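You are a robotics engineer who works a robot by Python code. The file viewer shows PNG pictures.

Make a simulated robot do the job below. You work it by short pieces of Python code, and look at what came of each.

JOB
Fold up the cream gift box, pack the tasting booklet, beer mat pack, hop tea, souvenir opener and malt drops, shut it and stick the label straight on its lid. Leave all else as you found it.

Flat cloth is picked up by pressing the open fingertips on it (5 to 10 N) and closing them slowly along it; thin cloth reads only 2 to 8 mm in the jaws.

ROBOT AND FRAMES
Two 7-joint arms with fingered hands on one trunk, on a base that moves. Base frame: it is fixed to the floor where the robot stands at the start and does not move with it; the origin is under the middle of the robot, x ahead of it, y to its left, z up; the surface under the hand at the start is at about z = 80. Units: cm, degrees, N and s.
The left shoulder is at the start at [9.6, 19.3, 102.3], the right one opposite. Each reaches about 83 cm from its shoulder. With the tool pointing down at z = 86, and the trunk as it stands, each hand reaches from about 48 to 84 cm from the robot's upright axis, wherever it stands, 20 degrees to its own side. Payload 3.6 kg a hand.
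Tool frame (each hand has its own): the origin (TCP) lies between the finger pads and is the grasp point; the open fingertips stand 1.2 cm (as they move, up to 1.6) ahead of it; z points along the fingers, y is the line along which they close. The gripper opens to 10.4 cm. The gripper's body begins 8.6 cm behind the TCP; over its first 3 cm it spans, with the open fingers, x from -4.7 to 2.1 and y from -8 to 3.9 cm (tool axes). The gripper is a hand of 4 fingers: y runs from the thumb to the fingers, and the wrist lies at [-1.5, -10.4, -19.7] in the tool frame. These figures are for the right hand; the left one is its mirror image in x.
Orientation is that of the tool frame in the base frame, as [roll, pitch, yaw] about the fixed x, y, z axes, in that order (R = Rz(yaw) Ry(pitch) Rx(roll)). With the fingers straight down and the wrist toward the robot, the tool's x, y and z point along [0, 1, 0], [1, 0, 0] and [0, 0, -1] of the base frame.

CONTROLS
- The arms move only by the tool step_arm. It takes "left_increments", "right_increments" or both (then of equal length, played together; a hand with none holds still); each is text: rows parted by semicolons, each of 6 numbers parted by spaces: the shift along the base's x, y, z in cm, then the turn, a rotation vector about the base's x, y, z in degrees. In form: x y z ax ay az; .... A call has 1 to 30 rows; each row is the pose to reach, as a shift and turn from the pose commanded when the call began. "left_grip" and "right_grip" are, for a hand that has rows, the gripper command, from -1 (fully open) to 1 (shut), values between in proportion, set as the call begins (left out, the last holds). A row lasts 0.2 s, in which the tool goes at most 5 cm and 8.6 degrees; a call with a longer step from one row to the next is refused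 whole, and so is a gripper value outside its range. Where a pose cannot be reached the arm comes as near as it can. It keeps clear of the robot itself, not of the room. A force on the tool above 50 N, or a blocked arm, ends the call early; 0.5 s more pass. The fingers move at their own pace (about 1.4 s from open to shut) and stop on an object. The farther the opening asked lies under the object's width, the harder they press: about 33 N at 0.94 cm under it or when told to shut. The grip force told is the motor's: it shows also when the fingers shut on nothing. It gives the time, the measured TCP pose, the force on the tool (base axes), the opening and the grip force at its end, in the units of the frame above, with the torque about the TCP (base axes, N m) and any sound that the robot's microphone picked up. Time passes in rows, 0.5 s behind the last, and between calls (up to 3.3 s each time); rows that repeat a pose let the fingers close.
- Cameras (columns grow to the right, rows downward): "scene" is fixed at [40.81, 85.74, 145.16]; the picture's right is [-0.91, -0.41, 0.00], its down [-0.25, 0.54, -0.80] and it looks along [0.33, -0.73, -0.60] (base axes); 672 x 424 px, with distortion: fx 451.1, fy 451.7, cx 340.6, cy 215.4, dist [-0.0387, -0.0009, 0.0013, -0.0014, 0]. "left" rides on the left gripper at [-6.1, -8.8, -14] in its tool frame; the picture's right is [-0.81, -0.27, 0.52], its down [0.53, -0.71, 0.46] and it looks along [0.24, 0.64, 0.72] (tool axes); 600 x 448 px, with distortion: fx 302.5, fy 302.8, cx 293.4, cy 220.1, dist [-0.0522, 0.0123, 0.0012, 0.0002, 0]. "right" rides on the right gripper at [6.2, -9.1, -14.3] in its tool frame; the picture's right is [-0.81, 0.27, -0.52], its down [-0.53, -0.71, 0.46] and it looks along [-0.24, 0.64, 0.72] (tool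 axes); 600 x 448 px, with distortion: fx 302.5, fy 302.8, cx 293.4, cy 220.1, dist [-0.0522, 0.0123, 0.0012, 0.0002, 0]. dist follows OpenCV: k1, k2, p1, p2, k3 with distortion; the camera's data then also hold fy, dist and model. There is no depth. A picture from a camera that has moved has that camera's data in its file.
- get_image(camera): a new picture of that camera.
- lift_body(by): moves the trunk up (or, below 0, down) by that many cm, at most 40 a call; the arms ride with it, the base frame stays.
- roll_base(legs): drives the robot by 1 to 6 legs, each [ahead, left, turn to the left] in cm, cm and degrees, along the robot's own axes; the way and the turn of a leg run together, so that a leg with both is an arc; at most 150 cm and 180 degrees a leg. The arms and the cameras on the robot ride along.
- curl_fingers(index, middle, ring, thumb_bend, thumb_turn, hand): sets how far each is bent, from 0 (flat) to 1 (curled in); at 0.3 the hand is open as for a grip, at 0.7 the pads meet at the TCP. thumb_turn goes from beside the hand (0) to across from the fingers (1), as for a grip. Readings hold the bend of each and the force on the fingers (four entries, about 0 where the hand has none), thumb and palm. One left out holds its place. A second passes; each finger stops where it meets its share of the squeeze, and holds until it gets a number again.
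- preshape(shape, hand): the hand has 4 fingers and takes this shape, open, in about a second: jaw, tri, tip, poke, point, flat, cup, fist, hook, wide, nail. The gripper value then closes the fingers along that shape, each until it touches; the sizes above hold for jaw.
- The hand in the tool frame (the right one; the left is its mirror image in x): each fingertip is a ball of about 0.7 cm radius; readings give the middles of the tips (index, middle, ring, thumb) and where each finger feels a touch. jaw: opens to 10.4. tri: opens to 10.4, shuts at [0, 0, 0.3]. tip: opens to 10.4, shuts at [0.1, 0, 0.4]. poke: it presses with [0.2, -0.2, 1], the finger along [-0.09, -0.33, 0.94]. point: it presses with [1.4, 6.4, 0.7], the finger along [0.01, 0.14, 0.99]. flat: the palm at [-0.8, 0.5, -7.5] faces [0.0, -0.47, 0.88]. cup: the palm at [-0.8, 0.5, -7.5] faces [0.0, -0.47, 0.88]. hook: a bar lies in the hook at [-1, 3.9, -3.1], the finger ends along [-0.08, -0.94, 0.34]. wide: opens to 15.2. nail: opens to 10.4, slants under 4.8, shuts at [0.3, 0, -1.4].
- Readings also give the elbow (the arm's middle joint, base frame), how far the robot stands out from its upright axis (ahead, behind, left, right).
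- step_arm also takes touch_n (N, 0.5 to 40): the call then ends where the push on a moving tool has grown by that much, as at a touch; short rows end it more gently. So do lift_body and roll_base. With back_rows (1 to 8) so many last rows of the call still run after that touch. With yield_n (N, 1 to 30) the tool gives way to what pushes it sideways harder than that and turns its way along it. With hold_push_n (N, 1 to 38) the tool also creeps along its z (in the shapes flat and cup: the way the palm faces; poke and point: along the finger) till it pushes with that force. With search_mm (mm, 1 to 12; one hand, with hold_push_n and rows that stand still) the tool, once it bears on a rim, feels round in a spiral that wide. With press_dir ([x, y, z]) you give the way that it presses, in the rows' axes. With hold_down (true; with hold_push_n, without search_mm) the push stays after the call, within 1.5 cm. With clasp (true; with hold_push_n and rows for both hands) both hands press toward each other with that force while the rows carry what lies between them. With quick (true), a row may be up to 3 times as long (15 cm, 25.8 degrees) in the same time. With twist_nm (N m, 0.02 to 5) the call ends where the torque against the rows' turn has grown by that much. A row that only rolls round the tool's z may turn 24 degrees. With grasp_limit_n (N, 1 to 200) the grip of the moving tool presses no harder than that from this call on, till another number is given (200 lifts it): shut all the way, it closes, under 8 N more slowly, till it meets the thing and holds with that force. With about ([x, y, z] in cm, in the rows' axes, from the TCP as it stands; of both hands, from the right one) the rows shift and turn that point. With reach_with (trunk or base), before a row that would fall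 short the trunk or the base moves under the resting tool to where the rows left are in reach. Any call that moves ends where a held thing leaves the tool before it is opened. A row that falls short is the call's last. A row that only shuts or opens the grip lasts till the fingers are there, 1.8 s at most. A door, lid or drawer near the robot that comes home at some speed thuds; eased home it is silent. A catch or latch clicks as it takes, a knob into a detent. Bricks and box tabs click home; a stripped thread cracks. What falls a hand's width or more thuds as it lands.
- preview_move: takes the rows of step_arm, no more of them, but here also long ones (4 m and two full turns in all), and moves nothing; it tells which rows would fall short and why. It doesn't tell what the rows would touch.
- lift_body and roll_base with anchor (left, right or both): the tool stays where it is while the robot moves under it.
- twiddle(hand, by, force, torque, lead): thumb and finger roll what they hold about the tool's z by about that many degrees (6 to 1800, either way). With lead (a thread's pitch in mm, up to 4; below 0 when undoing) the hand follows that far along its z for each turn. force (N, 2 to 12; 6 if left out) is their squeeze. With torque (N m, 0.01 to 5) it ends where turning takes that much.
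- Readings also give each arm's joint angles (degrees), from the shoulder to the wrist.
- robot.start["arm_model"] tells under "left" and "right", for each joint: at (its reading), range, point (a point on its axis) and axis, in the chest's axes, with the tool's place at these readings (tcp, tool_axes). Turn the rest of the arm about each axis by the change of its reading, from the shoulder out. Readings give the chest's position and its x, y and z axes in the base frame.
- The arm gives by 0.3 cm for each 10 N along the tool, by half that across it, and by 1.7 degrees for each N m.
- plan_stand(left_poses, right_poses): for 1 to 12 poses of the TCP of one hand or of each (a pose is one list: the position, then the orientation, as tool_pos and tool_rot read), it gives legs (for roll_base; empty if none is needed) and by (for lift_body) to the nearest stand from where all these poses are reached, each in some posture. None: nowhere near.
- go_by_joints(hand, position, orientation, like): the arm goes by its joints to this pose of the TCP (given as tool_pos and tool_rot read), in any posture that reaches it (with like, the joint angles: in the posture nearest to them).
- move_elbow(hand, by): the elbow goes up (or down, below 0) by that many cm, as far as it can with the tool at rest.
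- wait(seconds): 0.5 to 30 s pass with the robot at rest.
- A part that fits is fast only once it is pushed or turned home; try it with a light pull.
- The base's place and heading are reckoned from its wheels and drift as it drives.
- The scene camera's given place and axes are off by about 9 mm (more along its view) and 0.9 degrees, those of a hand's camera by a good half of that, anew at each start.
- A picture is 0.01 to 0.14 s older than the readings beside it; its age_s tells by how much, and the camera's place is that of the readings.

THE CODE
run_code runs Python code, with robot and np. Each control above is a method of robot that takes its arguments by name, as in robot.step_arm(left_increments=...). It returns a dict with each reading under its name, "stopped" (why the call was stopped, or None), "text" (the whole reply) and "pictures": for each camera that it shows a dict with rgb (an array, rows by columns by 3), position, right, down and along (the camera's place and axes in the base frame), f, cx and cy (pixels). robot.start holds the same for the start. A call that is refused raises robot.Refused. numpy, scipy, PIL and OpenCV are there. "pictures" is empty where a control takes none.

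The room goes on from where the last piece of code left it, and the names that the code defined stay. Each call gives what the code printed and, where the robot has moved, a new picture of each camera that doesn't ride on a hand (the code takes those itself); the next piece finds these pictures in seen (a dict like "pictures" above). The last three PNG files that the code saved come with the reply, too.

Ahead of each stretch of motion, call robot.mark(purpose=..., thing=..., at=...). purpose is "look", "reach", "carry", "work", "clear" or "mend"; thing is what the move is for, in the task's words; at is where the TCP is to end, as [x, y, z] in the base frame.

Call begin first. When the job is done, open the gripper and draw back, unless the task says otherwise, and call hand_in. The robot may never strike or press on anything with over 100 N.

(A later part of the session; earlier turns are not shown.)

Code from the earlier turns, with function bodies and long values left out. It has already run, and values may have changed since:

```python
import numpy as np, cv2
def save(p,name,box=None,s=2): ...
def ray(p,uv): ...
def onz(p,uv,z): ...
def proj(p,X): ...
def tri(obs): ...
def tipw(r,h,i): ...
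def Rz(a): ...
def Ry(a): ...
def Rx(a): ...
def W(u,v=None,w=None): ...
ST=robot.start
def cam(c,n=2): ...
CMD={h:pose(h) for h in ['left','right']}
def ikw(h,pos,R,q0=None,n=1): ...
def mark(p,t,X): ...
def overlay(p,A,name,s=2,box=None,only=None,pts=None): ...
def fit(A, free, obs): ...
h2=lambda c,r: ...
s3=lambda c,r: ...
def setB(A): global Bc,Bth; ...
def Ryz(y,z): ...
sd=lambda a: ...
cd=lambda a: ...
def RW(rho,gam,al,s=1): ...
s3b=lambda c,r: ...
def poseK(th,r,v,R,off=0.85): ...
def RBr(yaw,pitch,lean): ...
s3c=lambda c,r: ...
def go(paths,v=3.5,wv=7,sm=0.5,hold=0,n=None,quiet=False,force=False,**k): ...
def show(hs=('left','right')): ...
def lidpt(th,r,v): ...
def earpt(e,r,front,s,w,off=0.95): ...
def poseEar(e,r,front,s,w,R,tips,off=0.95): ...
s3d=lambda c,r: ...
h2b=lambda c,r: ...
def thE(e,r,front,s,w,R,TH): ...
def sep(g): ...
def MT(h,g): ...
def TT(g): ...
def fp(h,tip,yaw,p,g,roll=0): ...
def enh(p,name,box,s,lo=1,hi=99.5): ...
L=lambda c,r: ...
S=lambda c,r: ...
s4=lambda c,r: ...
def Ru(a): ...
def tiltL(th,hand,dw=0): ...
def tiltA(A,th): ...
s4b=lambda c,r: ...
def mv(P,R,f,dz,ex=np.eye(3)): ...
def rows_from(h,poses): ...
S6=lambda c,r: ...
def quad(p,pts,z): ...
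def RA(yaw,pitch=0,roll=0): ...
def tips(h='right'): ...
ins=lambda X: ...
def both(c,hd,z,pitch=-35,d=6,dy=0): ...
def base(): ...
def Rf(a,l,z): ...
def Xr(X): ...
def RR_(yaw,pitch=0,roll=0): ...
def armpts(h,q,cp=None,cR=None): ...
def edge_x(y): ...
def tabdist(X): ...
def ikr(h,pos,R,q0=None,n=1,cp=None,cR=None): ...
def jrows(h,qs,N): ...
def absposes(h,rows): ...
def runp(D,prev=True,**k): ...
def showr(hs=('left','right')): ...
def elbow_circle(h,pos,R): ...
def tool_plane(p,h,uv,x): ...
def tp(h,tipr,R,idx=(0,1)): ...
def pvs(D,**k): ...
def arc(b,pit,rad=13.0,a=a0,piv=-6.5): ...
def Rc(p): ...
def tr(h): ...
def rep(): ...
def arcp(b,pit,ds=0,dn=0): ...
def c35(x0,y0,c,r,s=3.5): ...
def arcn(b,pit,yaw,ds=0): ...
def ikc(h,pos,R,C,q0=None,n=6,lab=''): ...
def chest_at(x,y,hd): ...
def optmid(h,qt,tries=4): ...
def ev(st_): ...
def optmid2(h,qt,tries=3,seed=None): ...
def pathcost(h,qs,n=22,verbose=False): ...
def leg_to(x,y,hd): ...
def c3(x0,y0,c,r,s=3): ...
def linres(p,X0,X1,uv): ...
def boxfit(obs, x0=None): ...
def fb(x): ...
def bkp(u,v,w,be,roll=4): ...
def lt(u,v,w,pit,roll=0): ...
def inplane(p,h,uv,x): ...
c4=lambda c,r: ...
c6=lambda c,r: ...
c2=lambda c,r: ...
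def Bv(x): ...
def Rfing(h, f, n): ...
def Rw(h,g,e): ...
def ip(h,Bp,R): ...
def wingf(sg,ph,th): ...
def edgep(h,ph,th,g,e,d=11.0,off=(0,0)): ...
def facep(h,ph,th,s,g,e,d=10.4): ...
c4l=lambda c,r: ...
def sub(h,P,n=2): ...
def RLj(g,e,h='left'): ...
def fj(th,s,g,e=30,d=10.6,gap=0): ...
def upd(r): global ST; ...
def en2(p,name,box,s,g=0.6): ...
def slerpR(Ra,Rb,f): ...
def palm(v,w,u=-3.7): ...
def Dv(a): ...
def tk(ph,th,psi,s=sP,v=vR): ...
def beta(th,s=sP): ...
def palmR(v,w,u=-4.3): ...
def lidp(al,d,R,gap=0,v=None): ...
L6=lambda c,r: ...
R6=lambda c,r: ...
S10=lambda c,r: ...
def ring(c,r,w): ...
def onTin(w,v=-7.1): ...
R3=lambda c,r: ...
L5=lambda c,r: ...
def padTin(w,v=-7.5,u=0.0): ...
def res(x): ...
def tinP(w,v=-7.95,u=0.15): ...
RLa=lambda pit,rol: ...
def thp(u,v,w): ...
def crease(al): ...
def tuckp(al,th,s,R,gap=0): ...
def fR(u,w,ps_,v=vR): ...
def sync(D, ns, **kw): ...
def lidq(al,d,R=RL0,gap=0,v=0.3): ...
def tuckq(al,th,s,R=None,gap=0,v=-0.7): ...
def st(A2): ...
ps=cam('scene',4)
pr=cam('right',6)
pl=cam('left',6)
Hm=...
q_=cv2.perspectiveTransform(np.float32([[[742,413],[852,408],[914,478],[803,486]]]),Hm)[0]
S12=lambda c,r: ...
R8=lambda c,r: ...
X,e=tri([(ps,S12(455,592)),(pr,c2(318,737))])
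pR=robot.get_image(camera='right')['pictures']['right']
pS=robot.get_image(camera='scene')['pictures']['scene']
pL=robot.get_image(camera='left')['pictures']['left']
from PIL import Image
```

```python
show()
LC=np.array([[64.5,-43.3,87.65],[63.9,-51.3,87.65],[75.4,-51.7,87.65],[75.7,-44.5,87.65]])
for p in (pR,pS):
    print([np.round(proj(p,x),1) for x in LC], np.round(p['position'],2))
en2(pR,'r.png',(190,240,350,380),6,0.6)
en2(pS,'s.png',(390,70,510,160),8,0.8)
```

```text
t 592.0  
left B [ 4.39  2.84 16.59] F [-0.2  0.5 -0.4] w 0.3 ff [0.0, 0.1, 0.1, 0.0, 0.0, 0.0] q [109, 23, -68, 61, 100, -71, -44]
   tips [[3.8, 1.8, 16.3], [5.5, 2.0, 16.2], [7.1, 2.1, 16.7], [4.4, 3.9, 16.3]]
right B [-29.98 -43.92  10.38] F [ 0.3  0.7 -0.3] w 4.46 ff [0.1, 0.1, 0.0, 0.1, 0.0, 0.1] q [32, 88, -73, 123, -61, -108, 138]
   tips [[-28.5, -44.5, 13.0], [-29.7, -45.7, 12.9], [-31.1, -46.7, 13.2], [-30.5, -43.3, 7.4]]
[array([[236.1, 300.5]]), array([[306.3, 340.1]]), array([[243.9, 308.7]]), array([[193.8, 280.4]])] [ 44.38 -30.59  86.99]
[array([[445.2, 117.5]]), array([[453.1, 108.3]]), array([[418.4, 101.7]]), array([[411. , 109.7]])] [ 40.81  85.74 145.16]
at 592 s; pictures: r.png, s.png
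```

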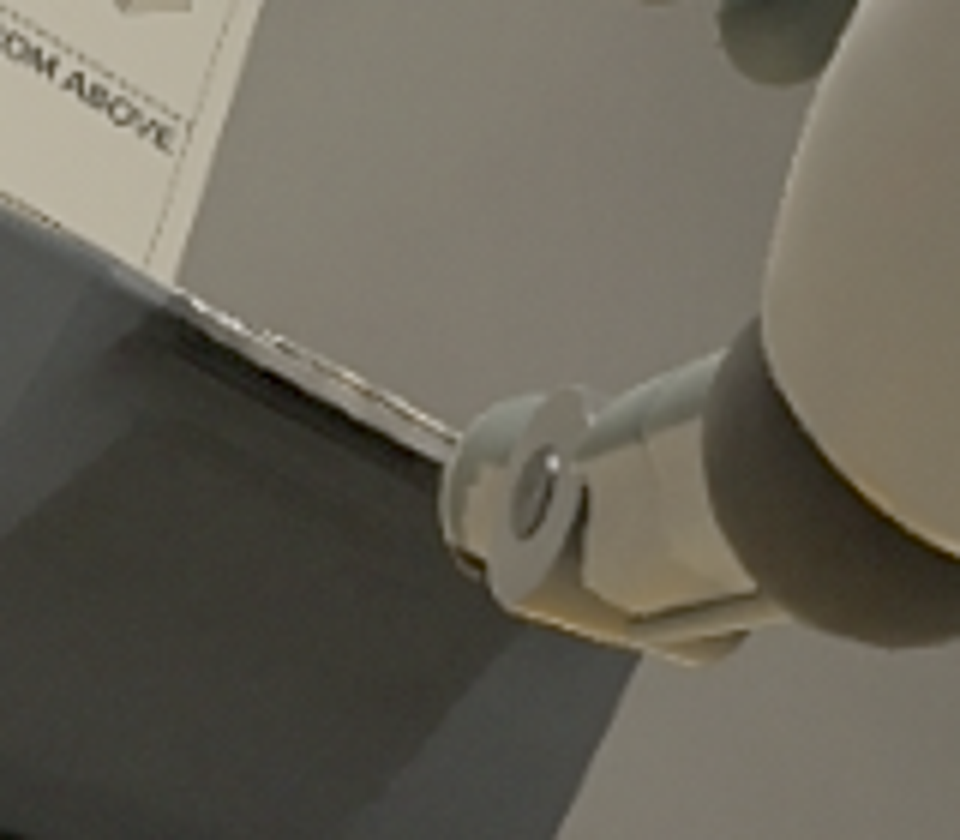

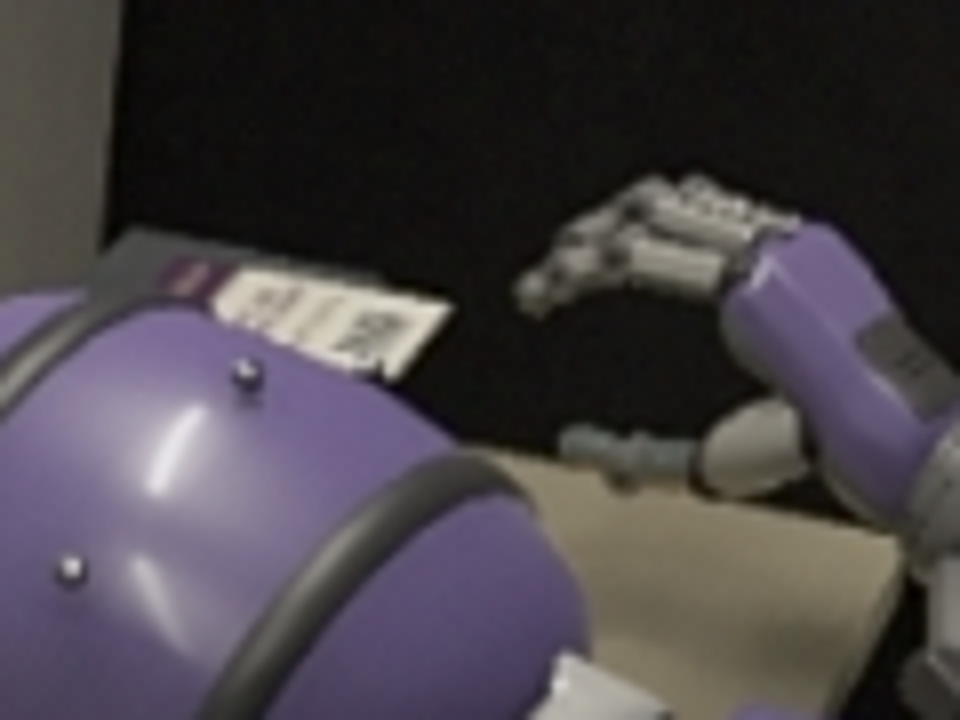

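```python
pR=cam('right');pS=cam('scene')
def ov(p,pts,name,box,s,g=0.7):
    q=dict(p);q['rgb']=(255*(p['rgb']/255.)**g).astype(np.uint8)
    overlay(q,None,name,s,box,None,np.array(pts))
ov(pR,LC,'r.png',(150,230,350,420),5)
ov(pS,LC,'s.png',(390,70,510,160),8)
print(pR['position'])
for yaw,pit in ((-22,70),(-15,70),(-10,70),(-22,72),(-22,78)):
    q=ikw('right',np.array([65.3,-47.3,87.7]),RA(yaw,pit))
print([ (j['range']) for j in robot.start['arm_model']['right']['joints']] if 'joints' in robot.start['arm_model']['right'] else robot.start['arm_model']['right'].keys())
tips('right')
```

```text
[ 44.78292117 -31.15616901  86.82733122]
right q [ -8.  54.   4. 103. -79. -63. 132.] err 0.0 margin 40 elbowB [-67. -35.  19.] wristB [-42. -37.   5.]
right q [-12.  52.   9. 101. -88. -55. 142.] err 0.01 margin 30 elbowB [-68. -34.  19.] wristB [-43. -39.   5.]
right q [-16.  63.   4.  99. -85. -63. 150.] err 0.01 margin 22 elbowB [-66. -37.  24.] wristB [-45. -40.   5.]
right q [ -7.  53.   2. 102. -81. -65. 134.] err 0.01 margin 38 elbowB [-67. -35.  19.] wristB [-42. -37.   4.]
right q [ -2.  50.  -0.  96. -90. -67. 139.] err 0.01 margin 33 elbowB [-66. -34.  17.] wristB [-41. -37.   2.]
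dict_keys(['at', 'range', 'point', 'axis', 'slides', 'tcp', 'tool_axes'])
[57.96, -41.93, 90.18] [111.5, 0.3, 70.3] w 4.46 gf 0.1 bend [0.52, 0.53, 0.53, 0.52, 1.0] 
  [[0.6, 3.0, 0.43], [-1.12, 2.92, 0.44], [-2.8, 3.0, 0.03], [0.07, -3.11, 0.36]] 
  touch None 
  z [92.81, 92.74, 92.97, 87.15]
at 592 s; pictures: r.png, s.png
```

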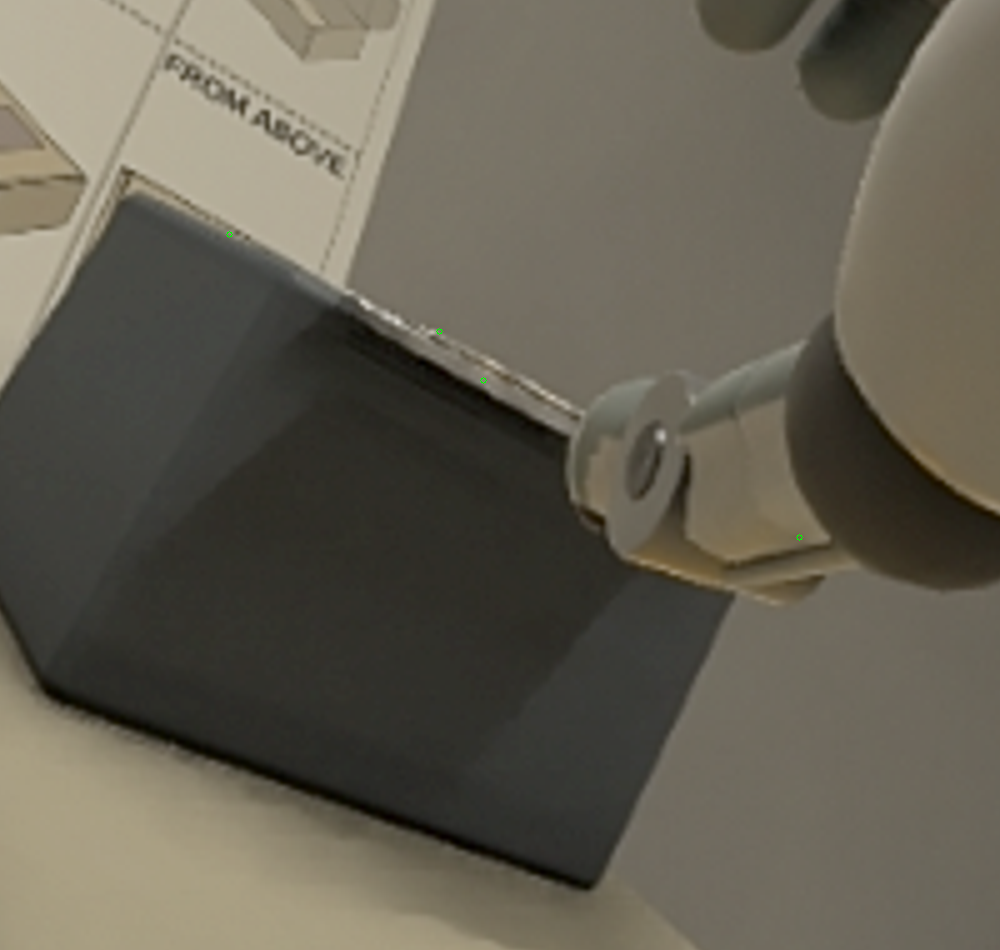

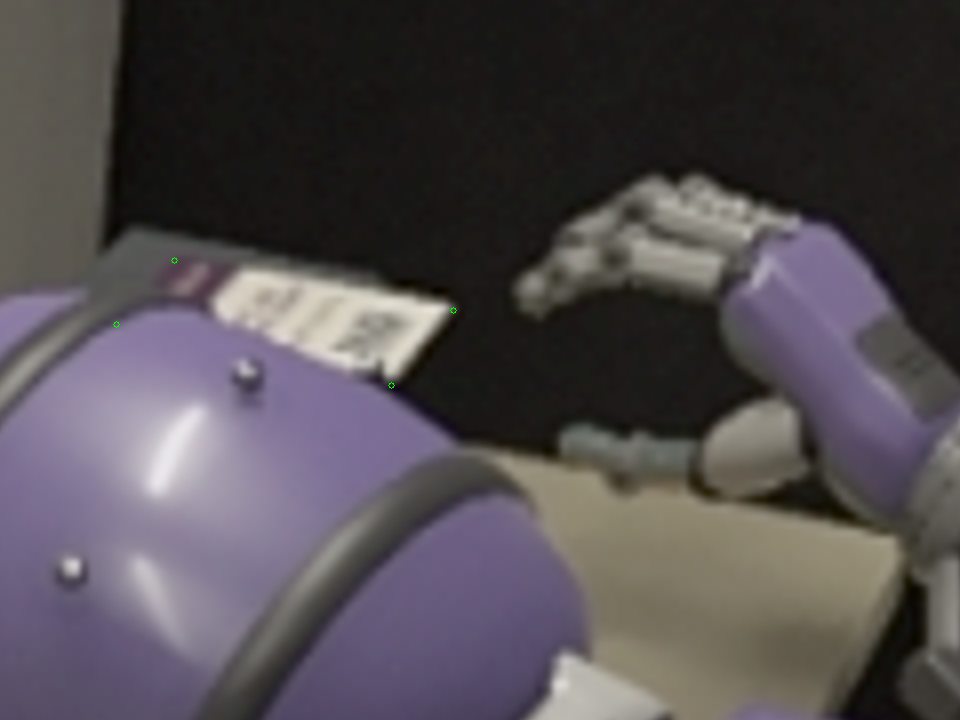

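```python
def RLab(yaw,tilt,off,roll=0): return Rz(yaw)@Ry(tilt)@Rx(roll)@Rz(off)@RA(0,90)
print(robot.start['arm_model']['right']['range'])
Rg=RLab(-3.5,23,-15);print(Rg.round(3))
Pg=np.array([65.5,-47.3,88.0])
path=[(np.array([62.0,-45.7,88.6]),Rg),(Pg,Rg),(Pg+[-1,0,6],RLab(-3.5,30,-15))]
print(pvs({'right':path}))
q=ikw('right',Pg,Rg)
# placing poses
for tl in (23,35,45):
    ikw('right',W(-5.6,-2.5,11.5),RLab(25,tl,-15))
```

```text
[[-66.0, 170.0], [-23.0, 147.0], [-147.0, 147.0], [2.0, 144.0], [-164.0, 164.0], [-115.0, 115.0], [-172.0, 172.0]]
[[ 0.297  0.39   0.872]
 [ 0.95  -0.024 -0.313]
 [-0.101  0.921 -0.377]]
ok
right q [-15.  64.   3. 104. -75. -65. 134.] err 0.01 margin 38 elbowB [-66. -38.  24.] wristB [-43. -38.   6.]
right q [ 40.  17. -53. 110. -80. -58.  78.] err 0.0 margin 34 elbowB [-48. -19.   6.] wristB [-28.   1.   9.]
right q [ 41.  16. -50. 117. -60. -61.  58.] err 0.0 margin 27 elbowB [-47. -19.   6.] wristB [-27.   1.  14.]
right q [ 44.  13. -47. 120. -46. -68.  44.] err 0.0 margin 24 elbowB [-45. -18.   6.] wristB [-27.   1.  18.]
at 592 s; pictures: scene
```

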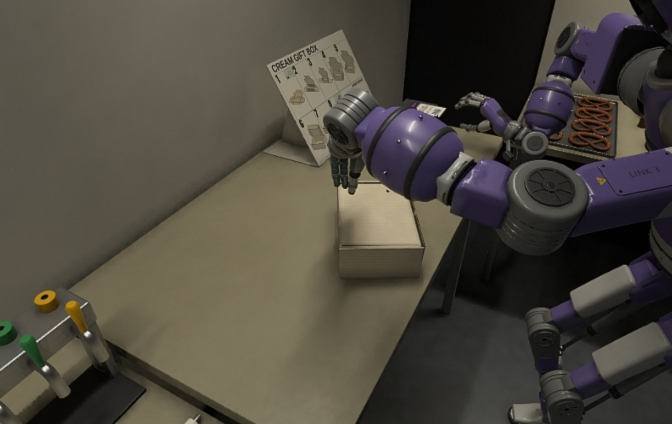

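```python
mark('reach','label',Pg)
upd(robot.preshape(shape='tri',hand='right'));tips('right')
r=go({'right':[(np.array([62.0,-45.7,88.6]),Rg,1.8),(np.array([63.0,-46.3,88.3]),Rg,1.0)]},v=1.8,right_grip=0.13)
tips('right')
pR=cam('right');pS=cam('scene')
ov(pR,LC,'r.png',(100,150,450,448),3)
ov(pS,LC,'s.png',(390,70,540,190),6)
```

```text
[57.99, -41.89, 90.2] [111.5, 0.3, 70.2] w 10.38 gf 0.1 bend [0.3, 0.3, 0.94, 0.3, 0.97] 
  [[0.83, 5.87, 0.32], [-0.95, 5.95, 0.5], [-2.47, -0.71, -5.31], [-0.01, -5.93, 0.2]] 
  touch None 
  z [95.54, 95.56, 91.5, 84.61]
t 594.6  
right B [-27.24 -50.07   8.41] F [0.6 0.4 0.1] w 4.52 ff [0.0, 0.1, 0.0, 0.0, 0.1, 0.0] q [34, 88, -70, 110, -59, -94, 143]
   tips [[-25.3, -50.2, 10.7], [-26.6, -51.5, 10.9], [-32.8, -48.2, 10.2], [-28.0, -49.7, 5.5]]
[63.06, -46.33, 88.21] [112.8, 5.9, 72.6] w 4.52 gf 0.0 bend [0.53, 0.53, 0.95, 0.53, 1.0] 
  [[0.98, 2.84, 0.43], [-0.86, 2.84, 0.4], [-2.53, -0.68, -5.48], [0.01, -3.04, 0.38]] 
  touch None 
  z [90.55, 90.75, 89.96, 85.27]
at 595 s; pictures: scene, r.png, s.png
```

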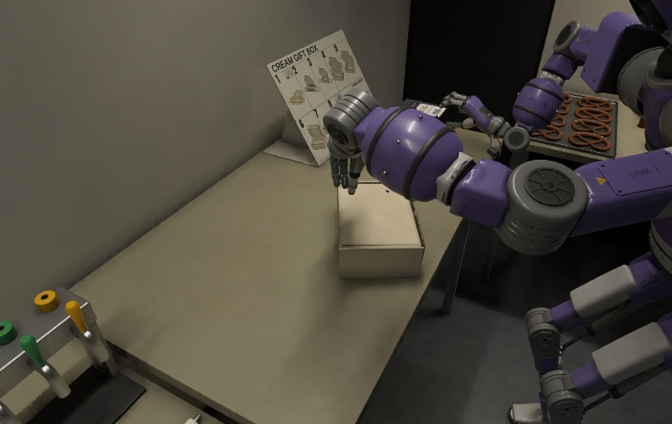

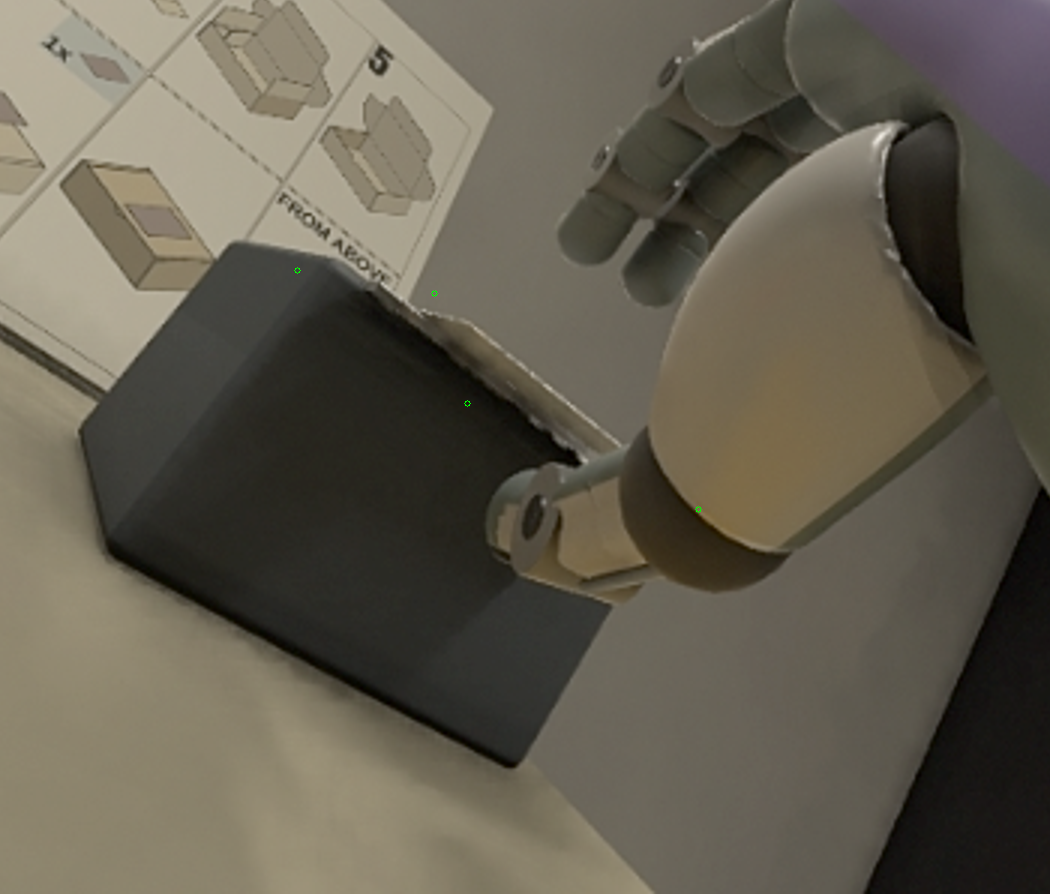

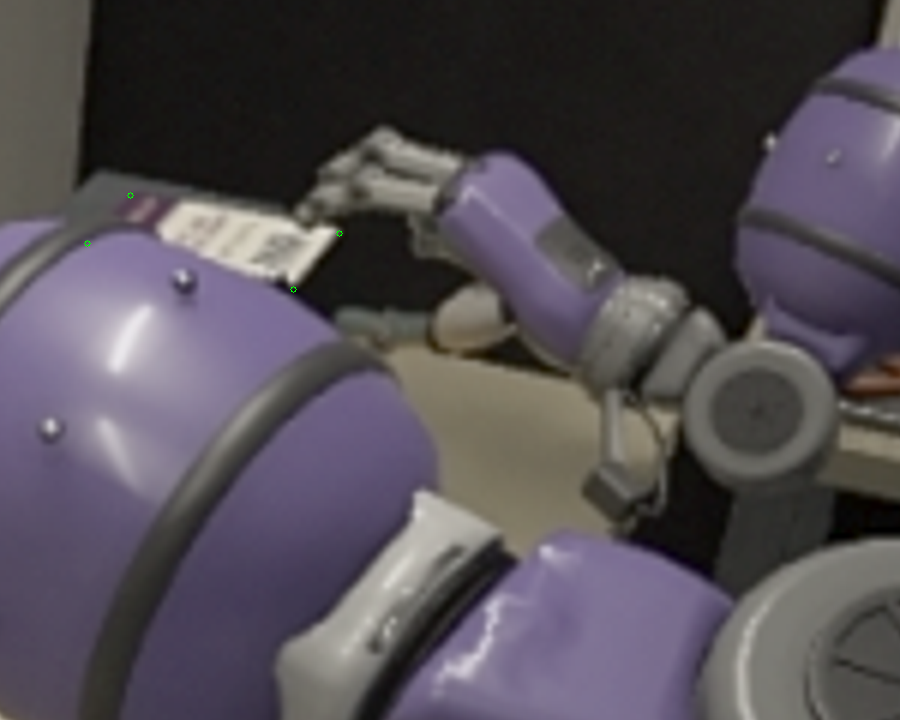

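```python
pR1=cam('right',4);pS1=cam('scene',4)
en2(pR1,'r.png',(205,225,325,325),9,0.7)
en2(pS1,'s.png',(400,90,470,135),14,0.9)
X=tri([(pR1,(256.2,256.2)),(pS1,(438.8,116.8))]);print(X)
for z in (87.3,87.5,87.7,87.9):
    print(z,onz(pR1,(256.2,256.2),z).round(2),onz(pS1,(438.8,116.8),z).round(2),onz(pS1,(445.6,107.5),z).round(2))
print(proj(pS1,np.array([tipw(ST,'right',i) for i in range(4)])))
print(proj(pR1,np.array([tipw(ST,'right',i) for i in range(4)])))
```

```text
(array([ 64.56098691, -44.20054742,  87.64131342]), [array([-1.4,  0.5]), array([ 0.2, -0.2])])
87.3 [[ 62.4  -43.11  87.3 ]] [[ 64.7  -44.79  87.3 ]] [[ 64.34 -52.75  87.3 ]]
87.5 [[ 63.44 -43.66  87.5 ]] [[ 64.62 -44.34  87.5 ]] [[ 64.26 -52.27  87.5 ]]
87.7 [[ 64.49 -44.21  87.7 ]] [[ 64.54 -43.88  87.7 ]] [[ 64.18 -51.79  87.7 ]]
87.9 [[ 65.53 -44.77  87.9 ]] [[ 64.46 -43.43  87.9 ]] [[ 64.1  -51.31  87.9 ]]
[[440.28622916 105.70448173]
 [443.50002837 103.33636535]
 [465.82672959 110.0362989 ]
 [447.12137623 122.34573168]]
[[294.60479209 231.26030042]
 [318.04356372 246.06563043]
 [404.66919643 274.55388626]
 [278.22792574 325.05797711]]
at 595 s; pictures: r.png, s.png
```

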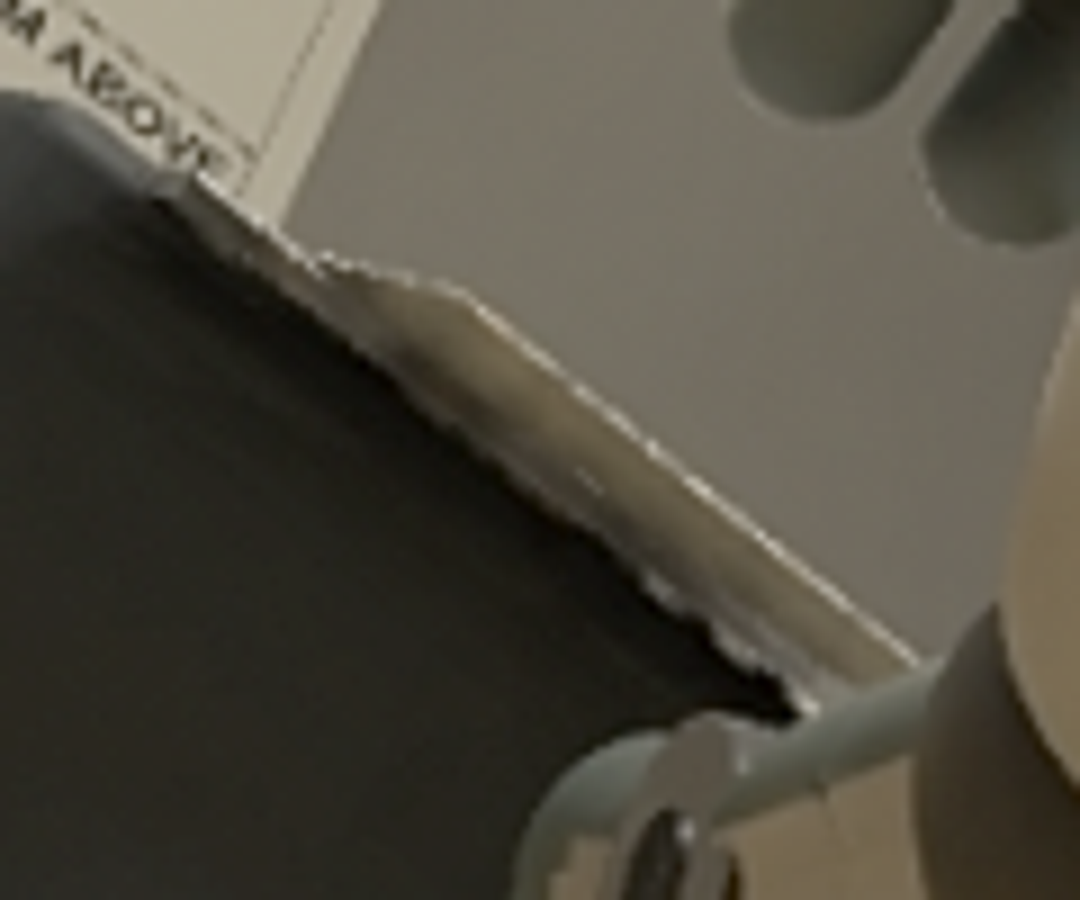

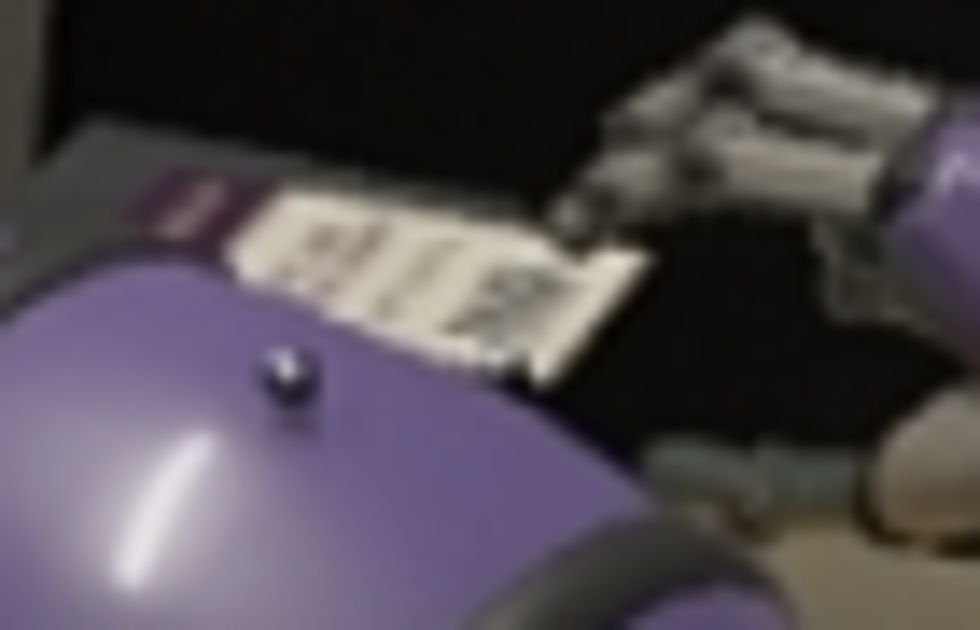

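```python
for x in (67,67.5,68,68.5): print(x,proj(pR1,np.array([x,-44.2-0.06*(x-64.55),87.65])))
Pg=np.array([65.6,-48.0,88.0])
mark('reach','label',Pg)
r=go({'right':[(Pg,Rg,0.9)]},v=0.9,touch_n=4)
assert not r['stopped']
r=upd(robot.step_arm(right_increments='0 0 0 0 0 0',right_grip=1,grasp_limit_n=10));show(['right']);tips('right')
pR=cam('right');pS=cam('scene')
en2(pR,'r.png',(160,170,400,390),4,0.7)
en2(pS,'s.png',(390,70,510,160),8,0.8)
```

```text
67 [[238.73753201 252.20722406]]
67.5 [[235.84536429 251.42214809]]
68 [[233.07659203 250.67019452]]
68.5 [[230.42355285 249.94933081]]
t 596.4  
right B [-25.84 -52.67   8.08] F [-0.1  0.  -0.2] w 4.51 ff [0.0, 0.0, 0.0, 0.1, 0.0, 0.0] q [35, 87, -68, 103, -58, -89, 145]
   tips [[-23.9, -52.8, 10.4], [-25.2, -54.1, 10.6], [-31.4, -50.8, 9.8], [-26.6, -52.3, 5.1]]
t 598.7  
right B [-25.85 -52.64   8.09] F [0.3 0.7 1.2] w 0.08 ff [5.7, 3.7, 0.0, 0.0, 8.7, 0.0] q [35, 87, -68, 103, -58, -89, 145]
   tips [[-24.8, -52.3, 8.4], [-26.1, -53.6, 8.5], [-31.7, -50.5, 10.0], [-25.9, -52.6, 7.3]]
[65.41, -48.07, 87.89] [112.7, 5.9, 72.6] w 0.08 gf 9.7 bend [0.7, 0.71, 0.98, 0.71, 1.0] 
  [[0.93, 0.55, 0.38], [-0.86, 0.45, 0.34], [-2.56, -0.68, -6.0], [0.01, -0.73, 0.23]] 
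  touch [[0.85, 0.19, 0.56], [-0.58, 0.07, 0.77], None, [-0.03, -0.32, -0.23]] 
  z [88.15, 88.26, 89.83, 87.13]
at 599 s; pictures: scene, r.png, s.png
```

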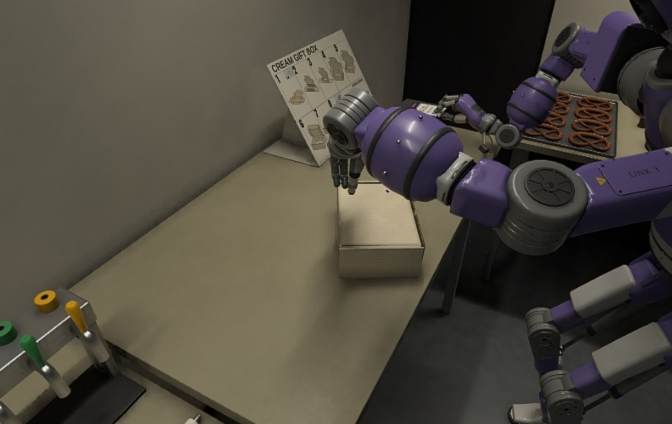

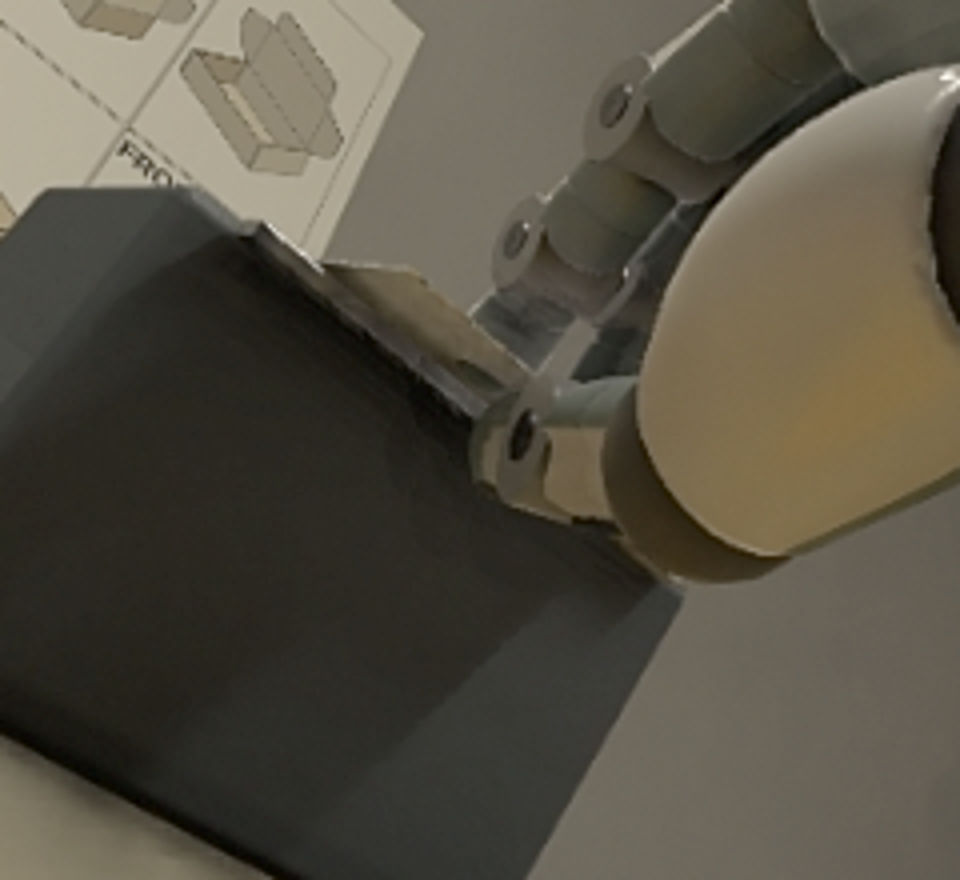

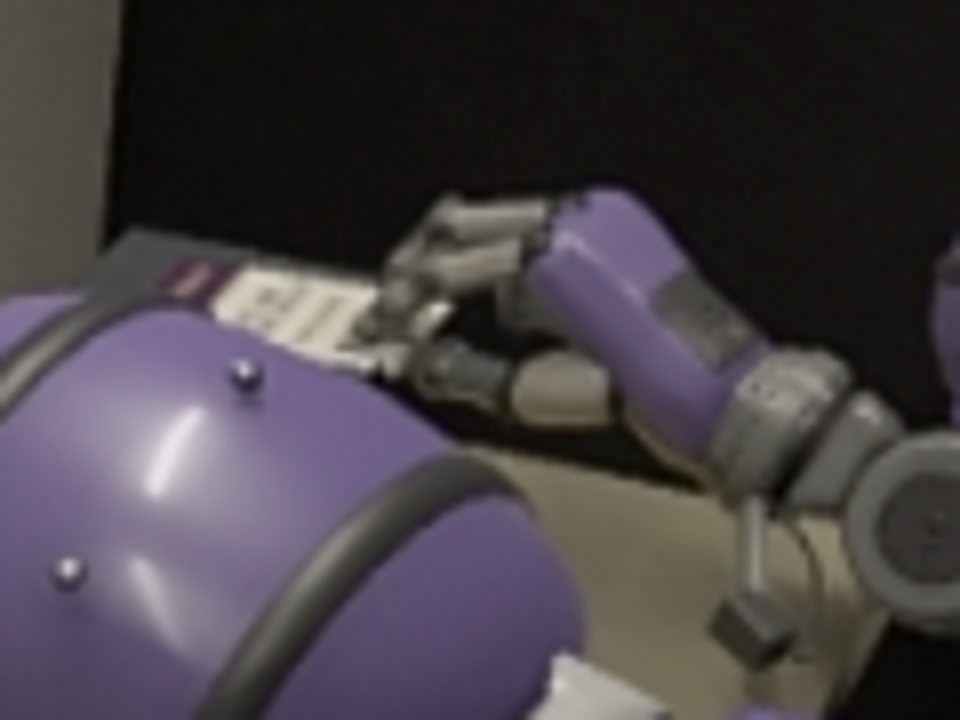

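```python
P1=Pg+[-2.0,0.1,2.2]
mark('work','label',P1)
r=go({'right':[(P1,Rg,0.5)]},v=0.5,touch_n=5);tips('right')
pR=cam('right');pS=cam('scene')
en2(pR,'r.png',(110,170,400,420),4,0.7)
en2(pS,'s.png',(390,70,510,160),8,0.8)
```

```text
t 600.6  
right B [-27.45 -51.75  10.27] F [-0.4  0.6  0.4] w 0.01 ff [4.3, 3.6, 0.0, 0.0, 7.9, 0.0] q [34, 92, -69, 110, -58, -92, 145]
   tips [[-26.4, -51.4, 10.5], [-27.7, -52.7, 10.6], [-33.5, -49.2, 12.6], [-27.5, -51.8, 9.6]]
[63.58, -47.94, 90.07] [112.9, 6.0, 72.5] w 0.01 gf 10.0 bend [0.7, 0.71, 1.0, 0.71, 1.0] 
  [[0.93, 0.55, 0.38], [-0.86, 0.45, 0.34], [-2.48, -0.48, -6.5], [-0.02, -0.63, 0.24]] 
  touch [[0.94, 0.12, 0.51], [-0.77, 0.01, 0.45], None, [0.02, -0.17, 0.2]] 
  z [90.33, 90.44, 92.4, 89.4]
at 601 s; pictures: scene, r.png, s.png
```

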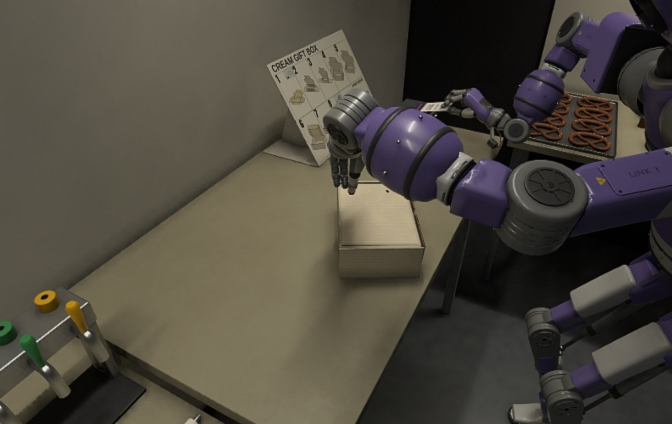

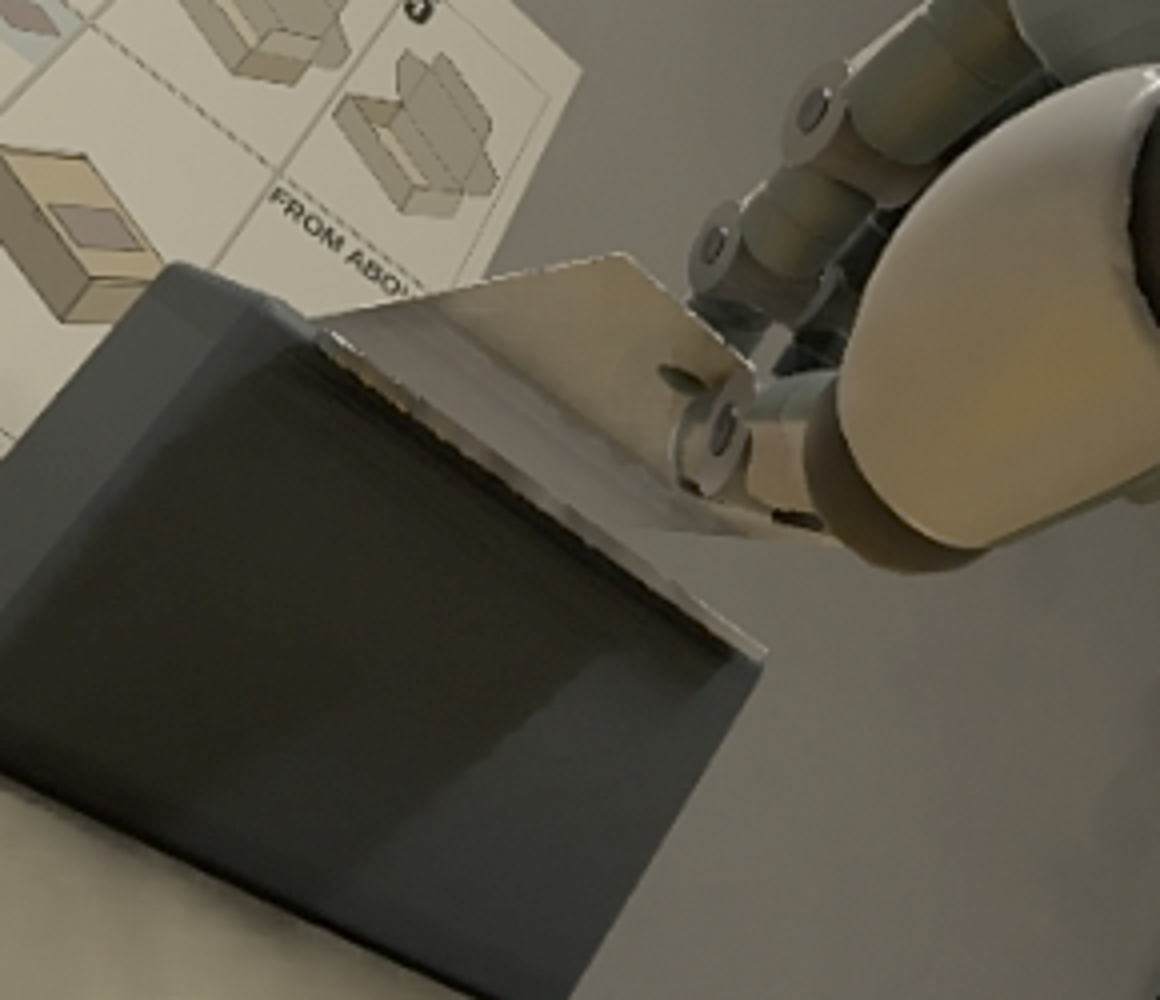

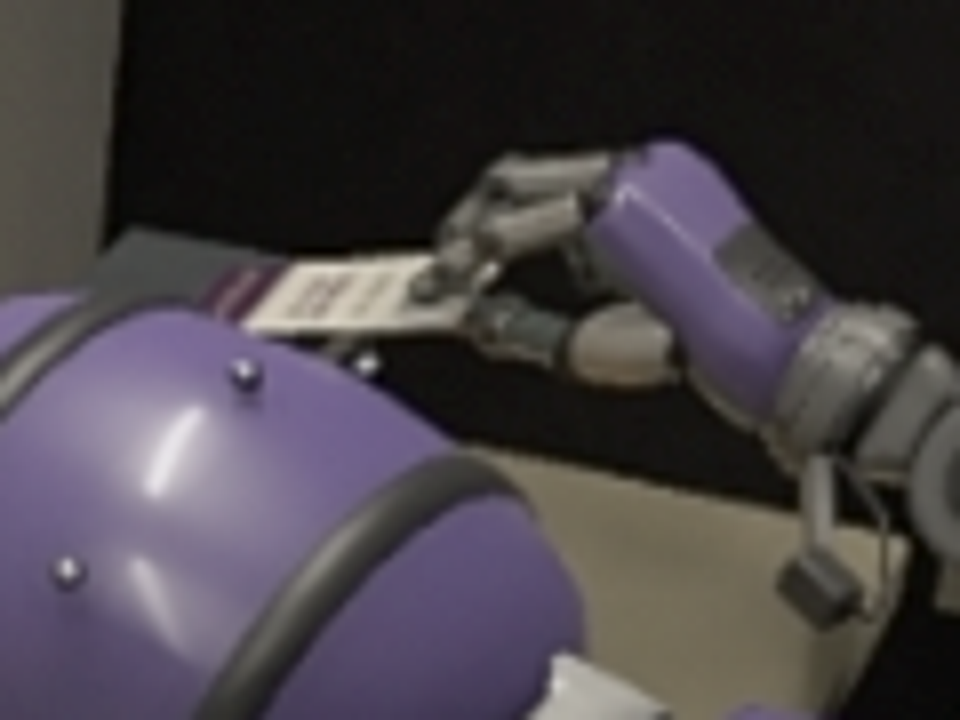

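```python
Ph=W(-6.3,-2.7,16.3);Rh=RLab(25,23,-15)
path=[(np.array([62.8,-47.3,94.2]),RLab(-3.5,23,-15),1.6),(np.array([63.3,-41,96.3]),RLab(0,23,-15),3.0),(np.array([64.5,-27,96.6]),RLab(8,23,-15)),(np.array([64.0,-10,96.5]),RLab(19,23,-15)),(Ph,Rh,2.5)]
print(pvs({'right':path}))
mark('carry','label',Ph)
r=go({'right':path},v=3.5);tips('right')
pR=cam('right',3);pS=cam('scene',3);pL=cam('left',3)
save(pR,'r.png');save(pL,'l.png');en2(pS,'s.png',(310,130,480,300),5,0.9)
```

```text
ok
t 605.3  
right B [-6.4  -2.7  16.12] F [0.2 0.8 0.5] w 0.01 ff [4.3, 3.5, 0.1, 0.1, 7.8, 0.0] q [60, 27, -72, 119, -64, -79, 75]
   tips [[-5.8, -1.9, 16.3], [-6.2, -3.7, 16.6], [-12.9, -3.4, 18.5], [-6.5, -2.8, 15.5]]
[61.77, 5.4, 95.92] [112.7, 6.0, 101.5] w 0.01 gf 9.8 bend [0.71, 0.71, 1.0, 0.71, 1.0] 
  [[0.87, 0.43, 0.26], [-1.0, 0.47, 0.27], [-2.44, -0.4, -6.48], [-0.03, -0.62, 0.18]] 
  touch [[0.96, -0.08, 0.23], [-0.99, -0.03, 0.26], None, [-0.02, -0.07, 0.29]] 
  z [96.12, 96.35, 98.3, 95.29]
at 605 s; pictures: scene, r.png, l.png, s.png
```

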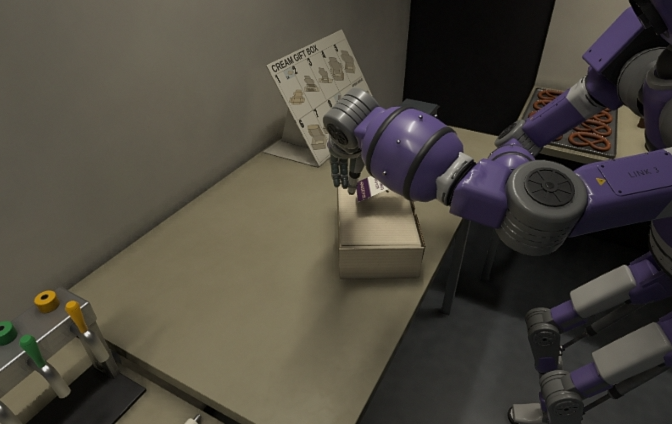

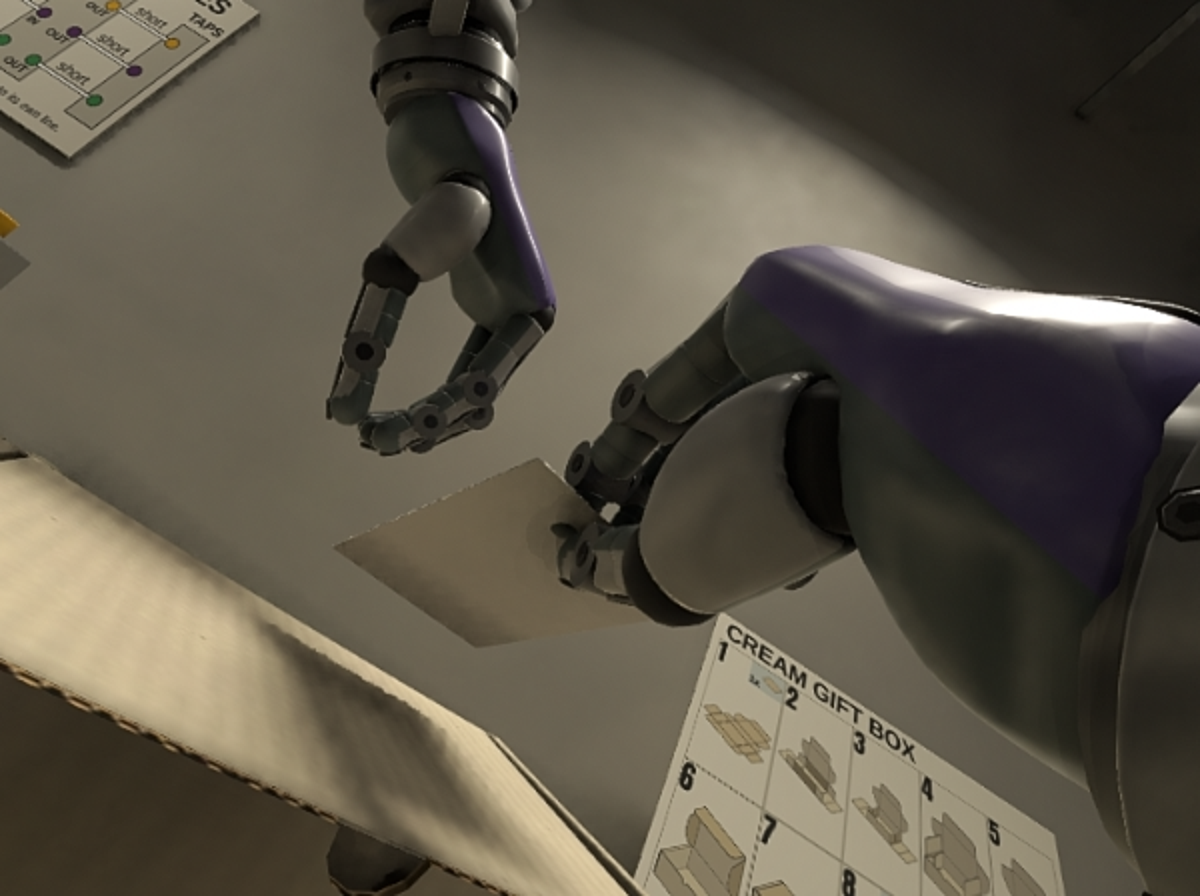

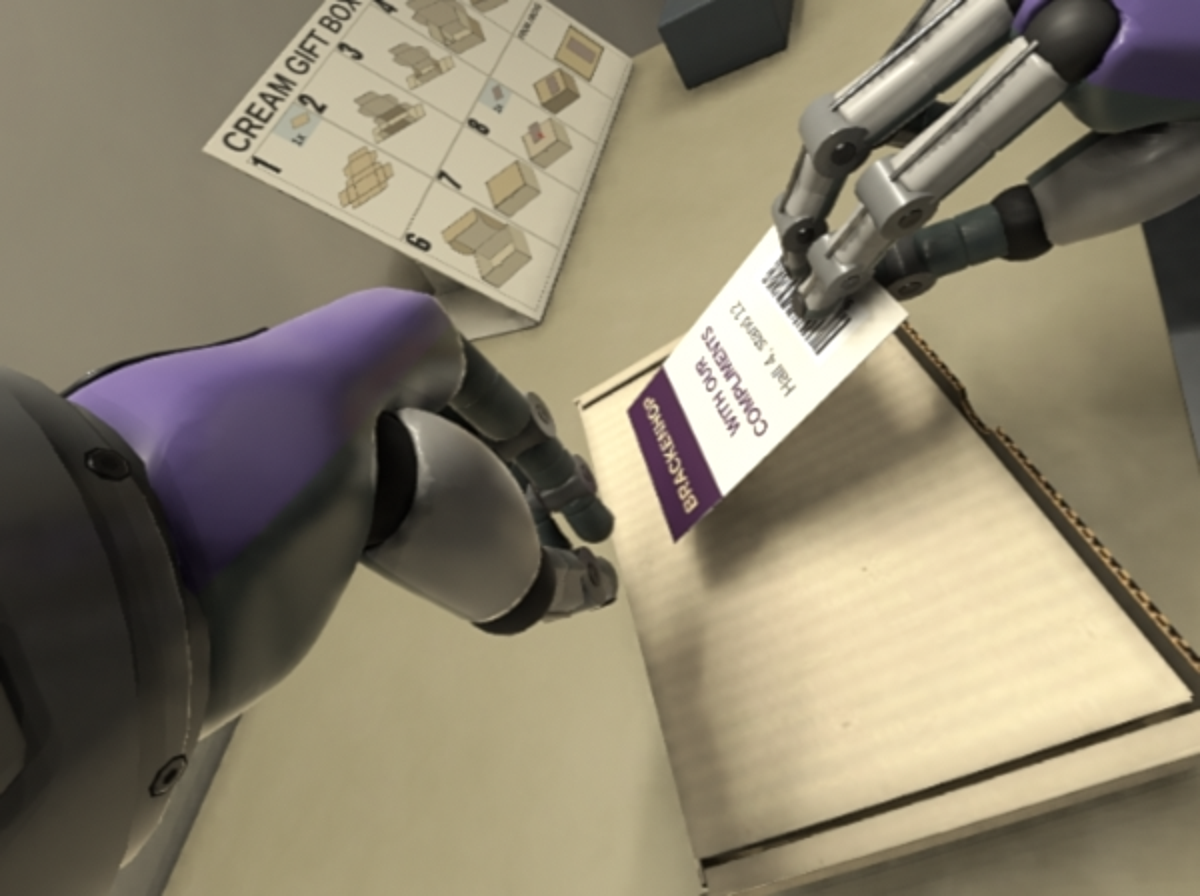

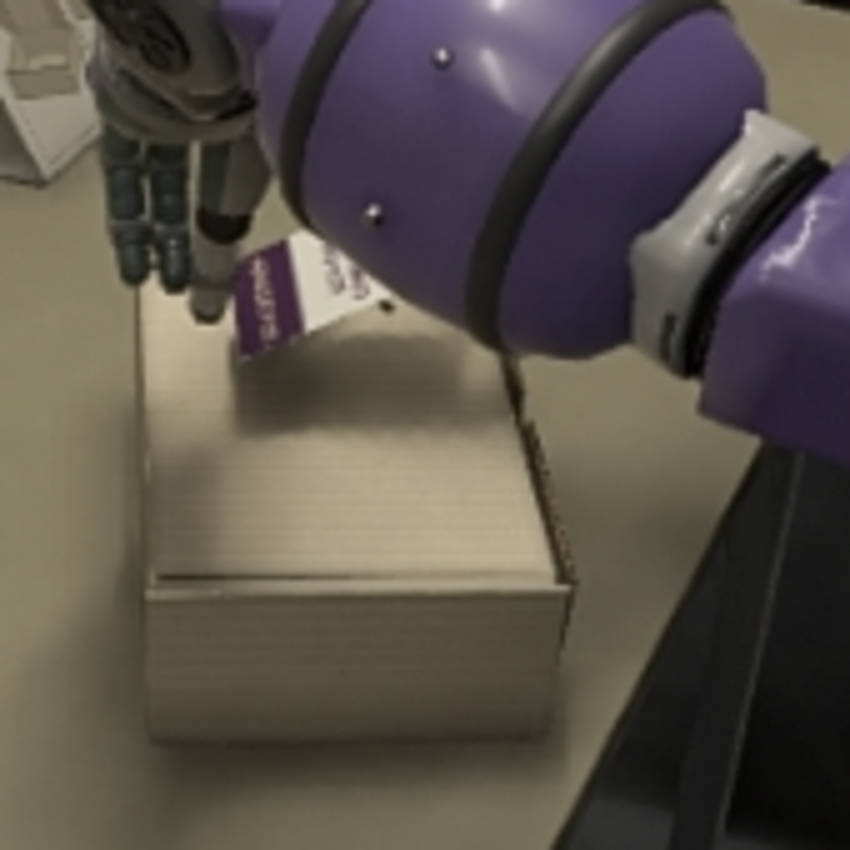

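```python
en2(pL,'l.png',(280,100,470,290),5,1.0)
en2(pR,'r.png',(155,215,345,335),6,0.7)
en2(pL,'l2.png',(330,280,600,448),4,1.0)
```

```text
at 605 s; pictures: l.png, r.png, l2.png
```

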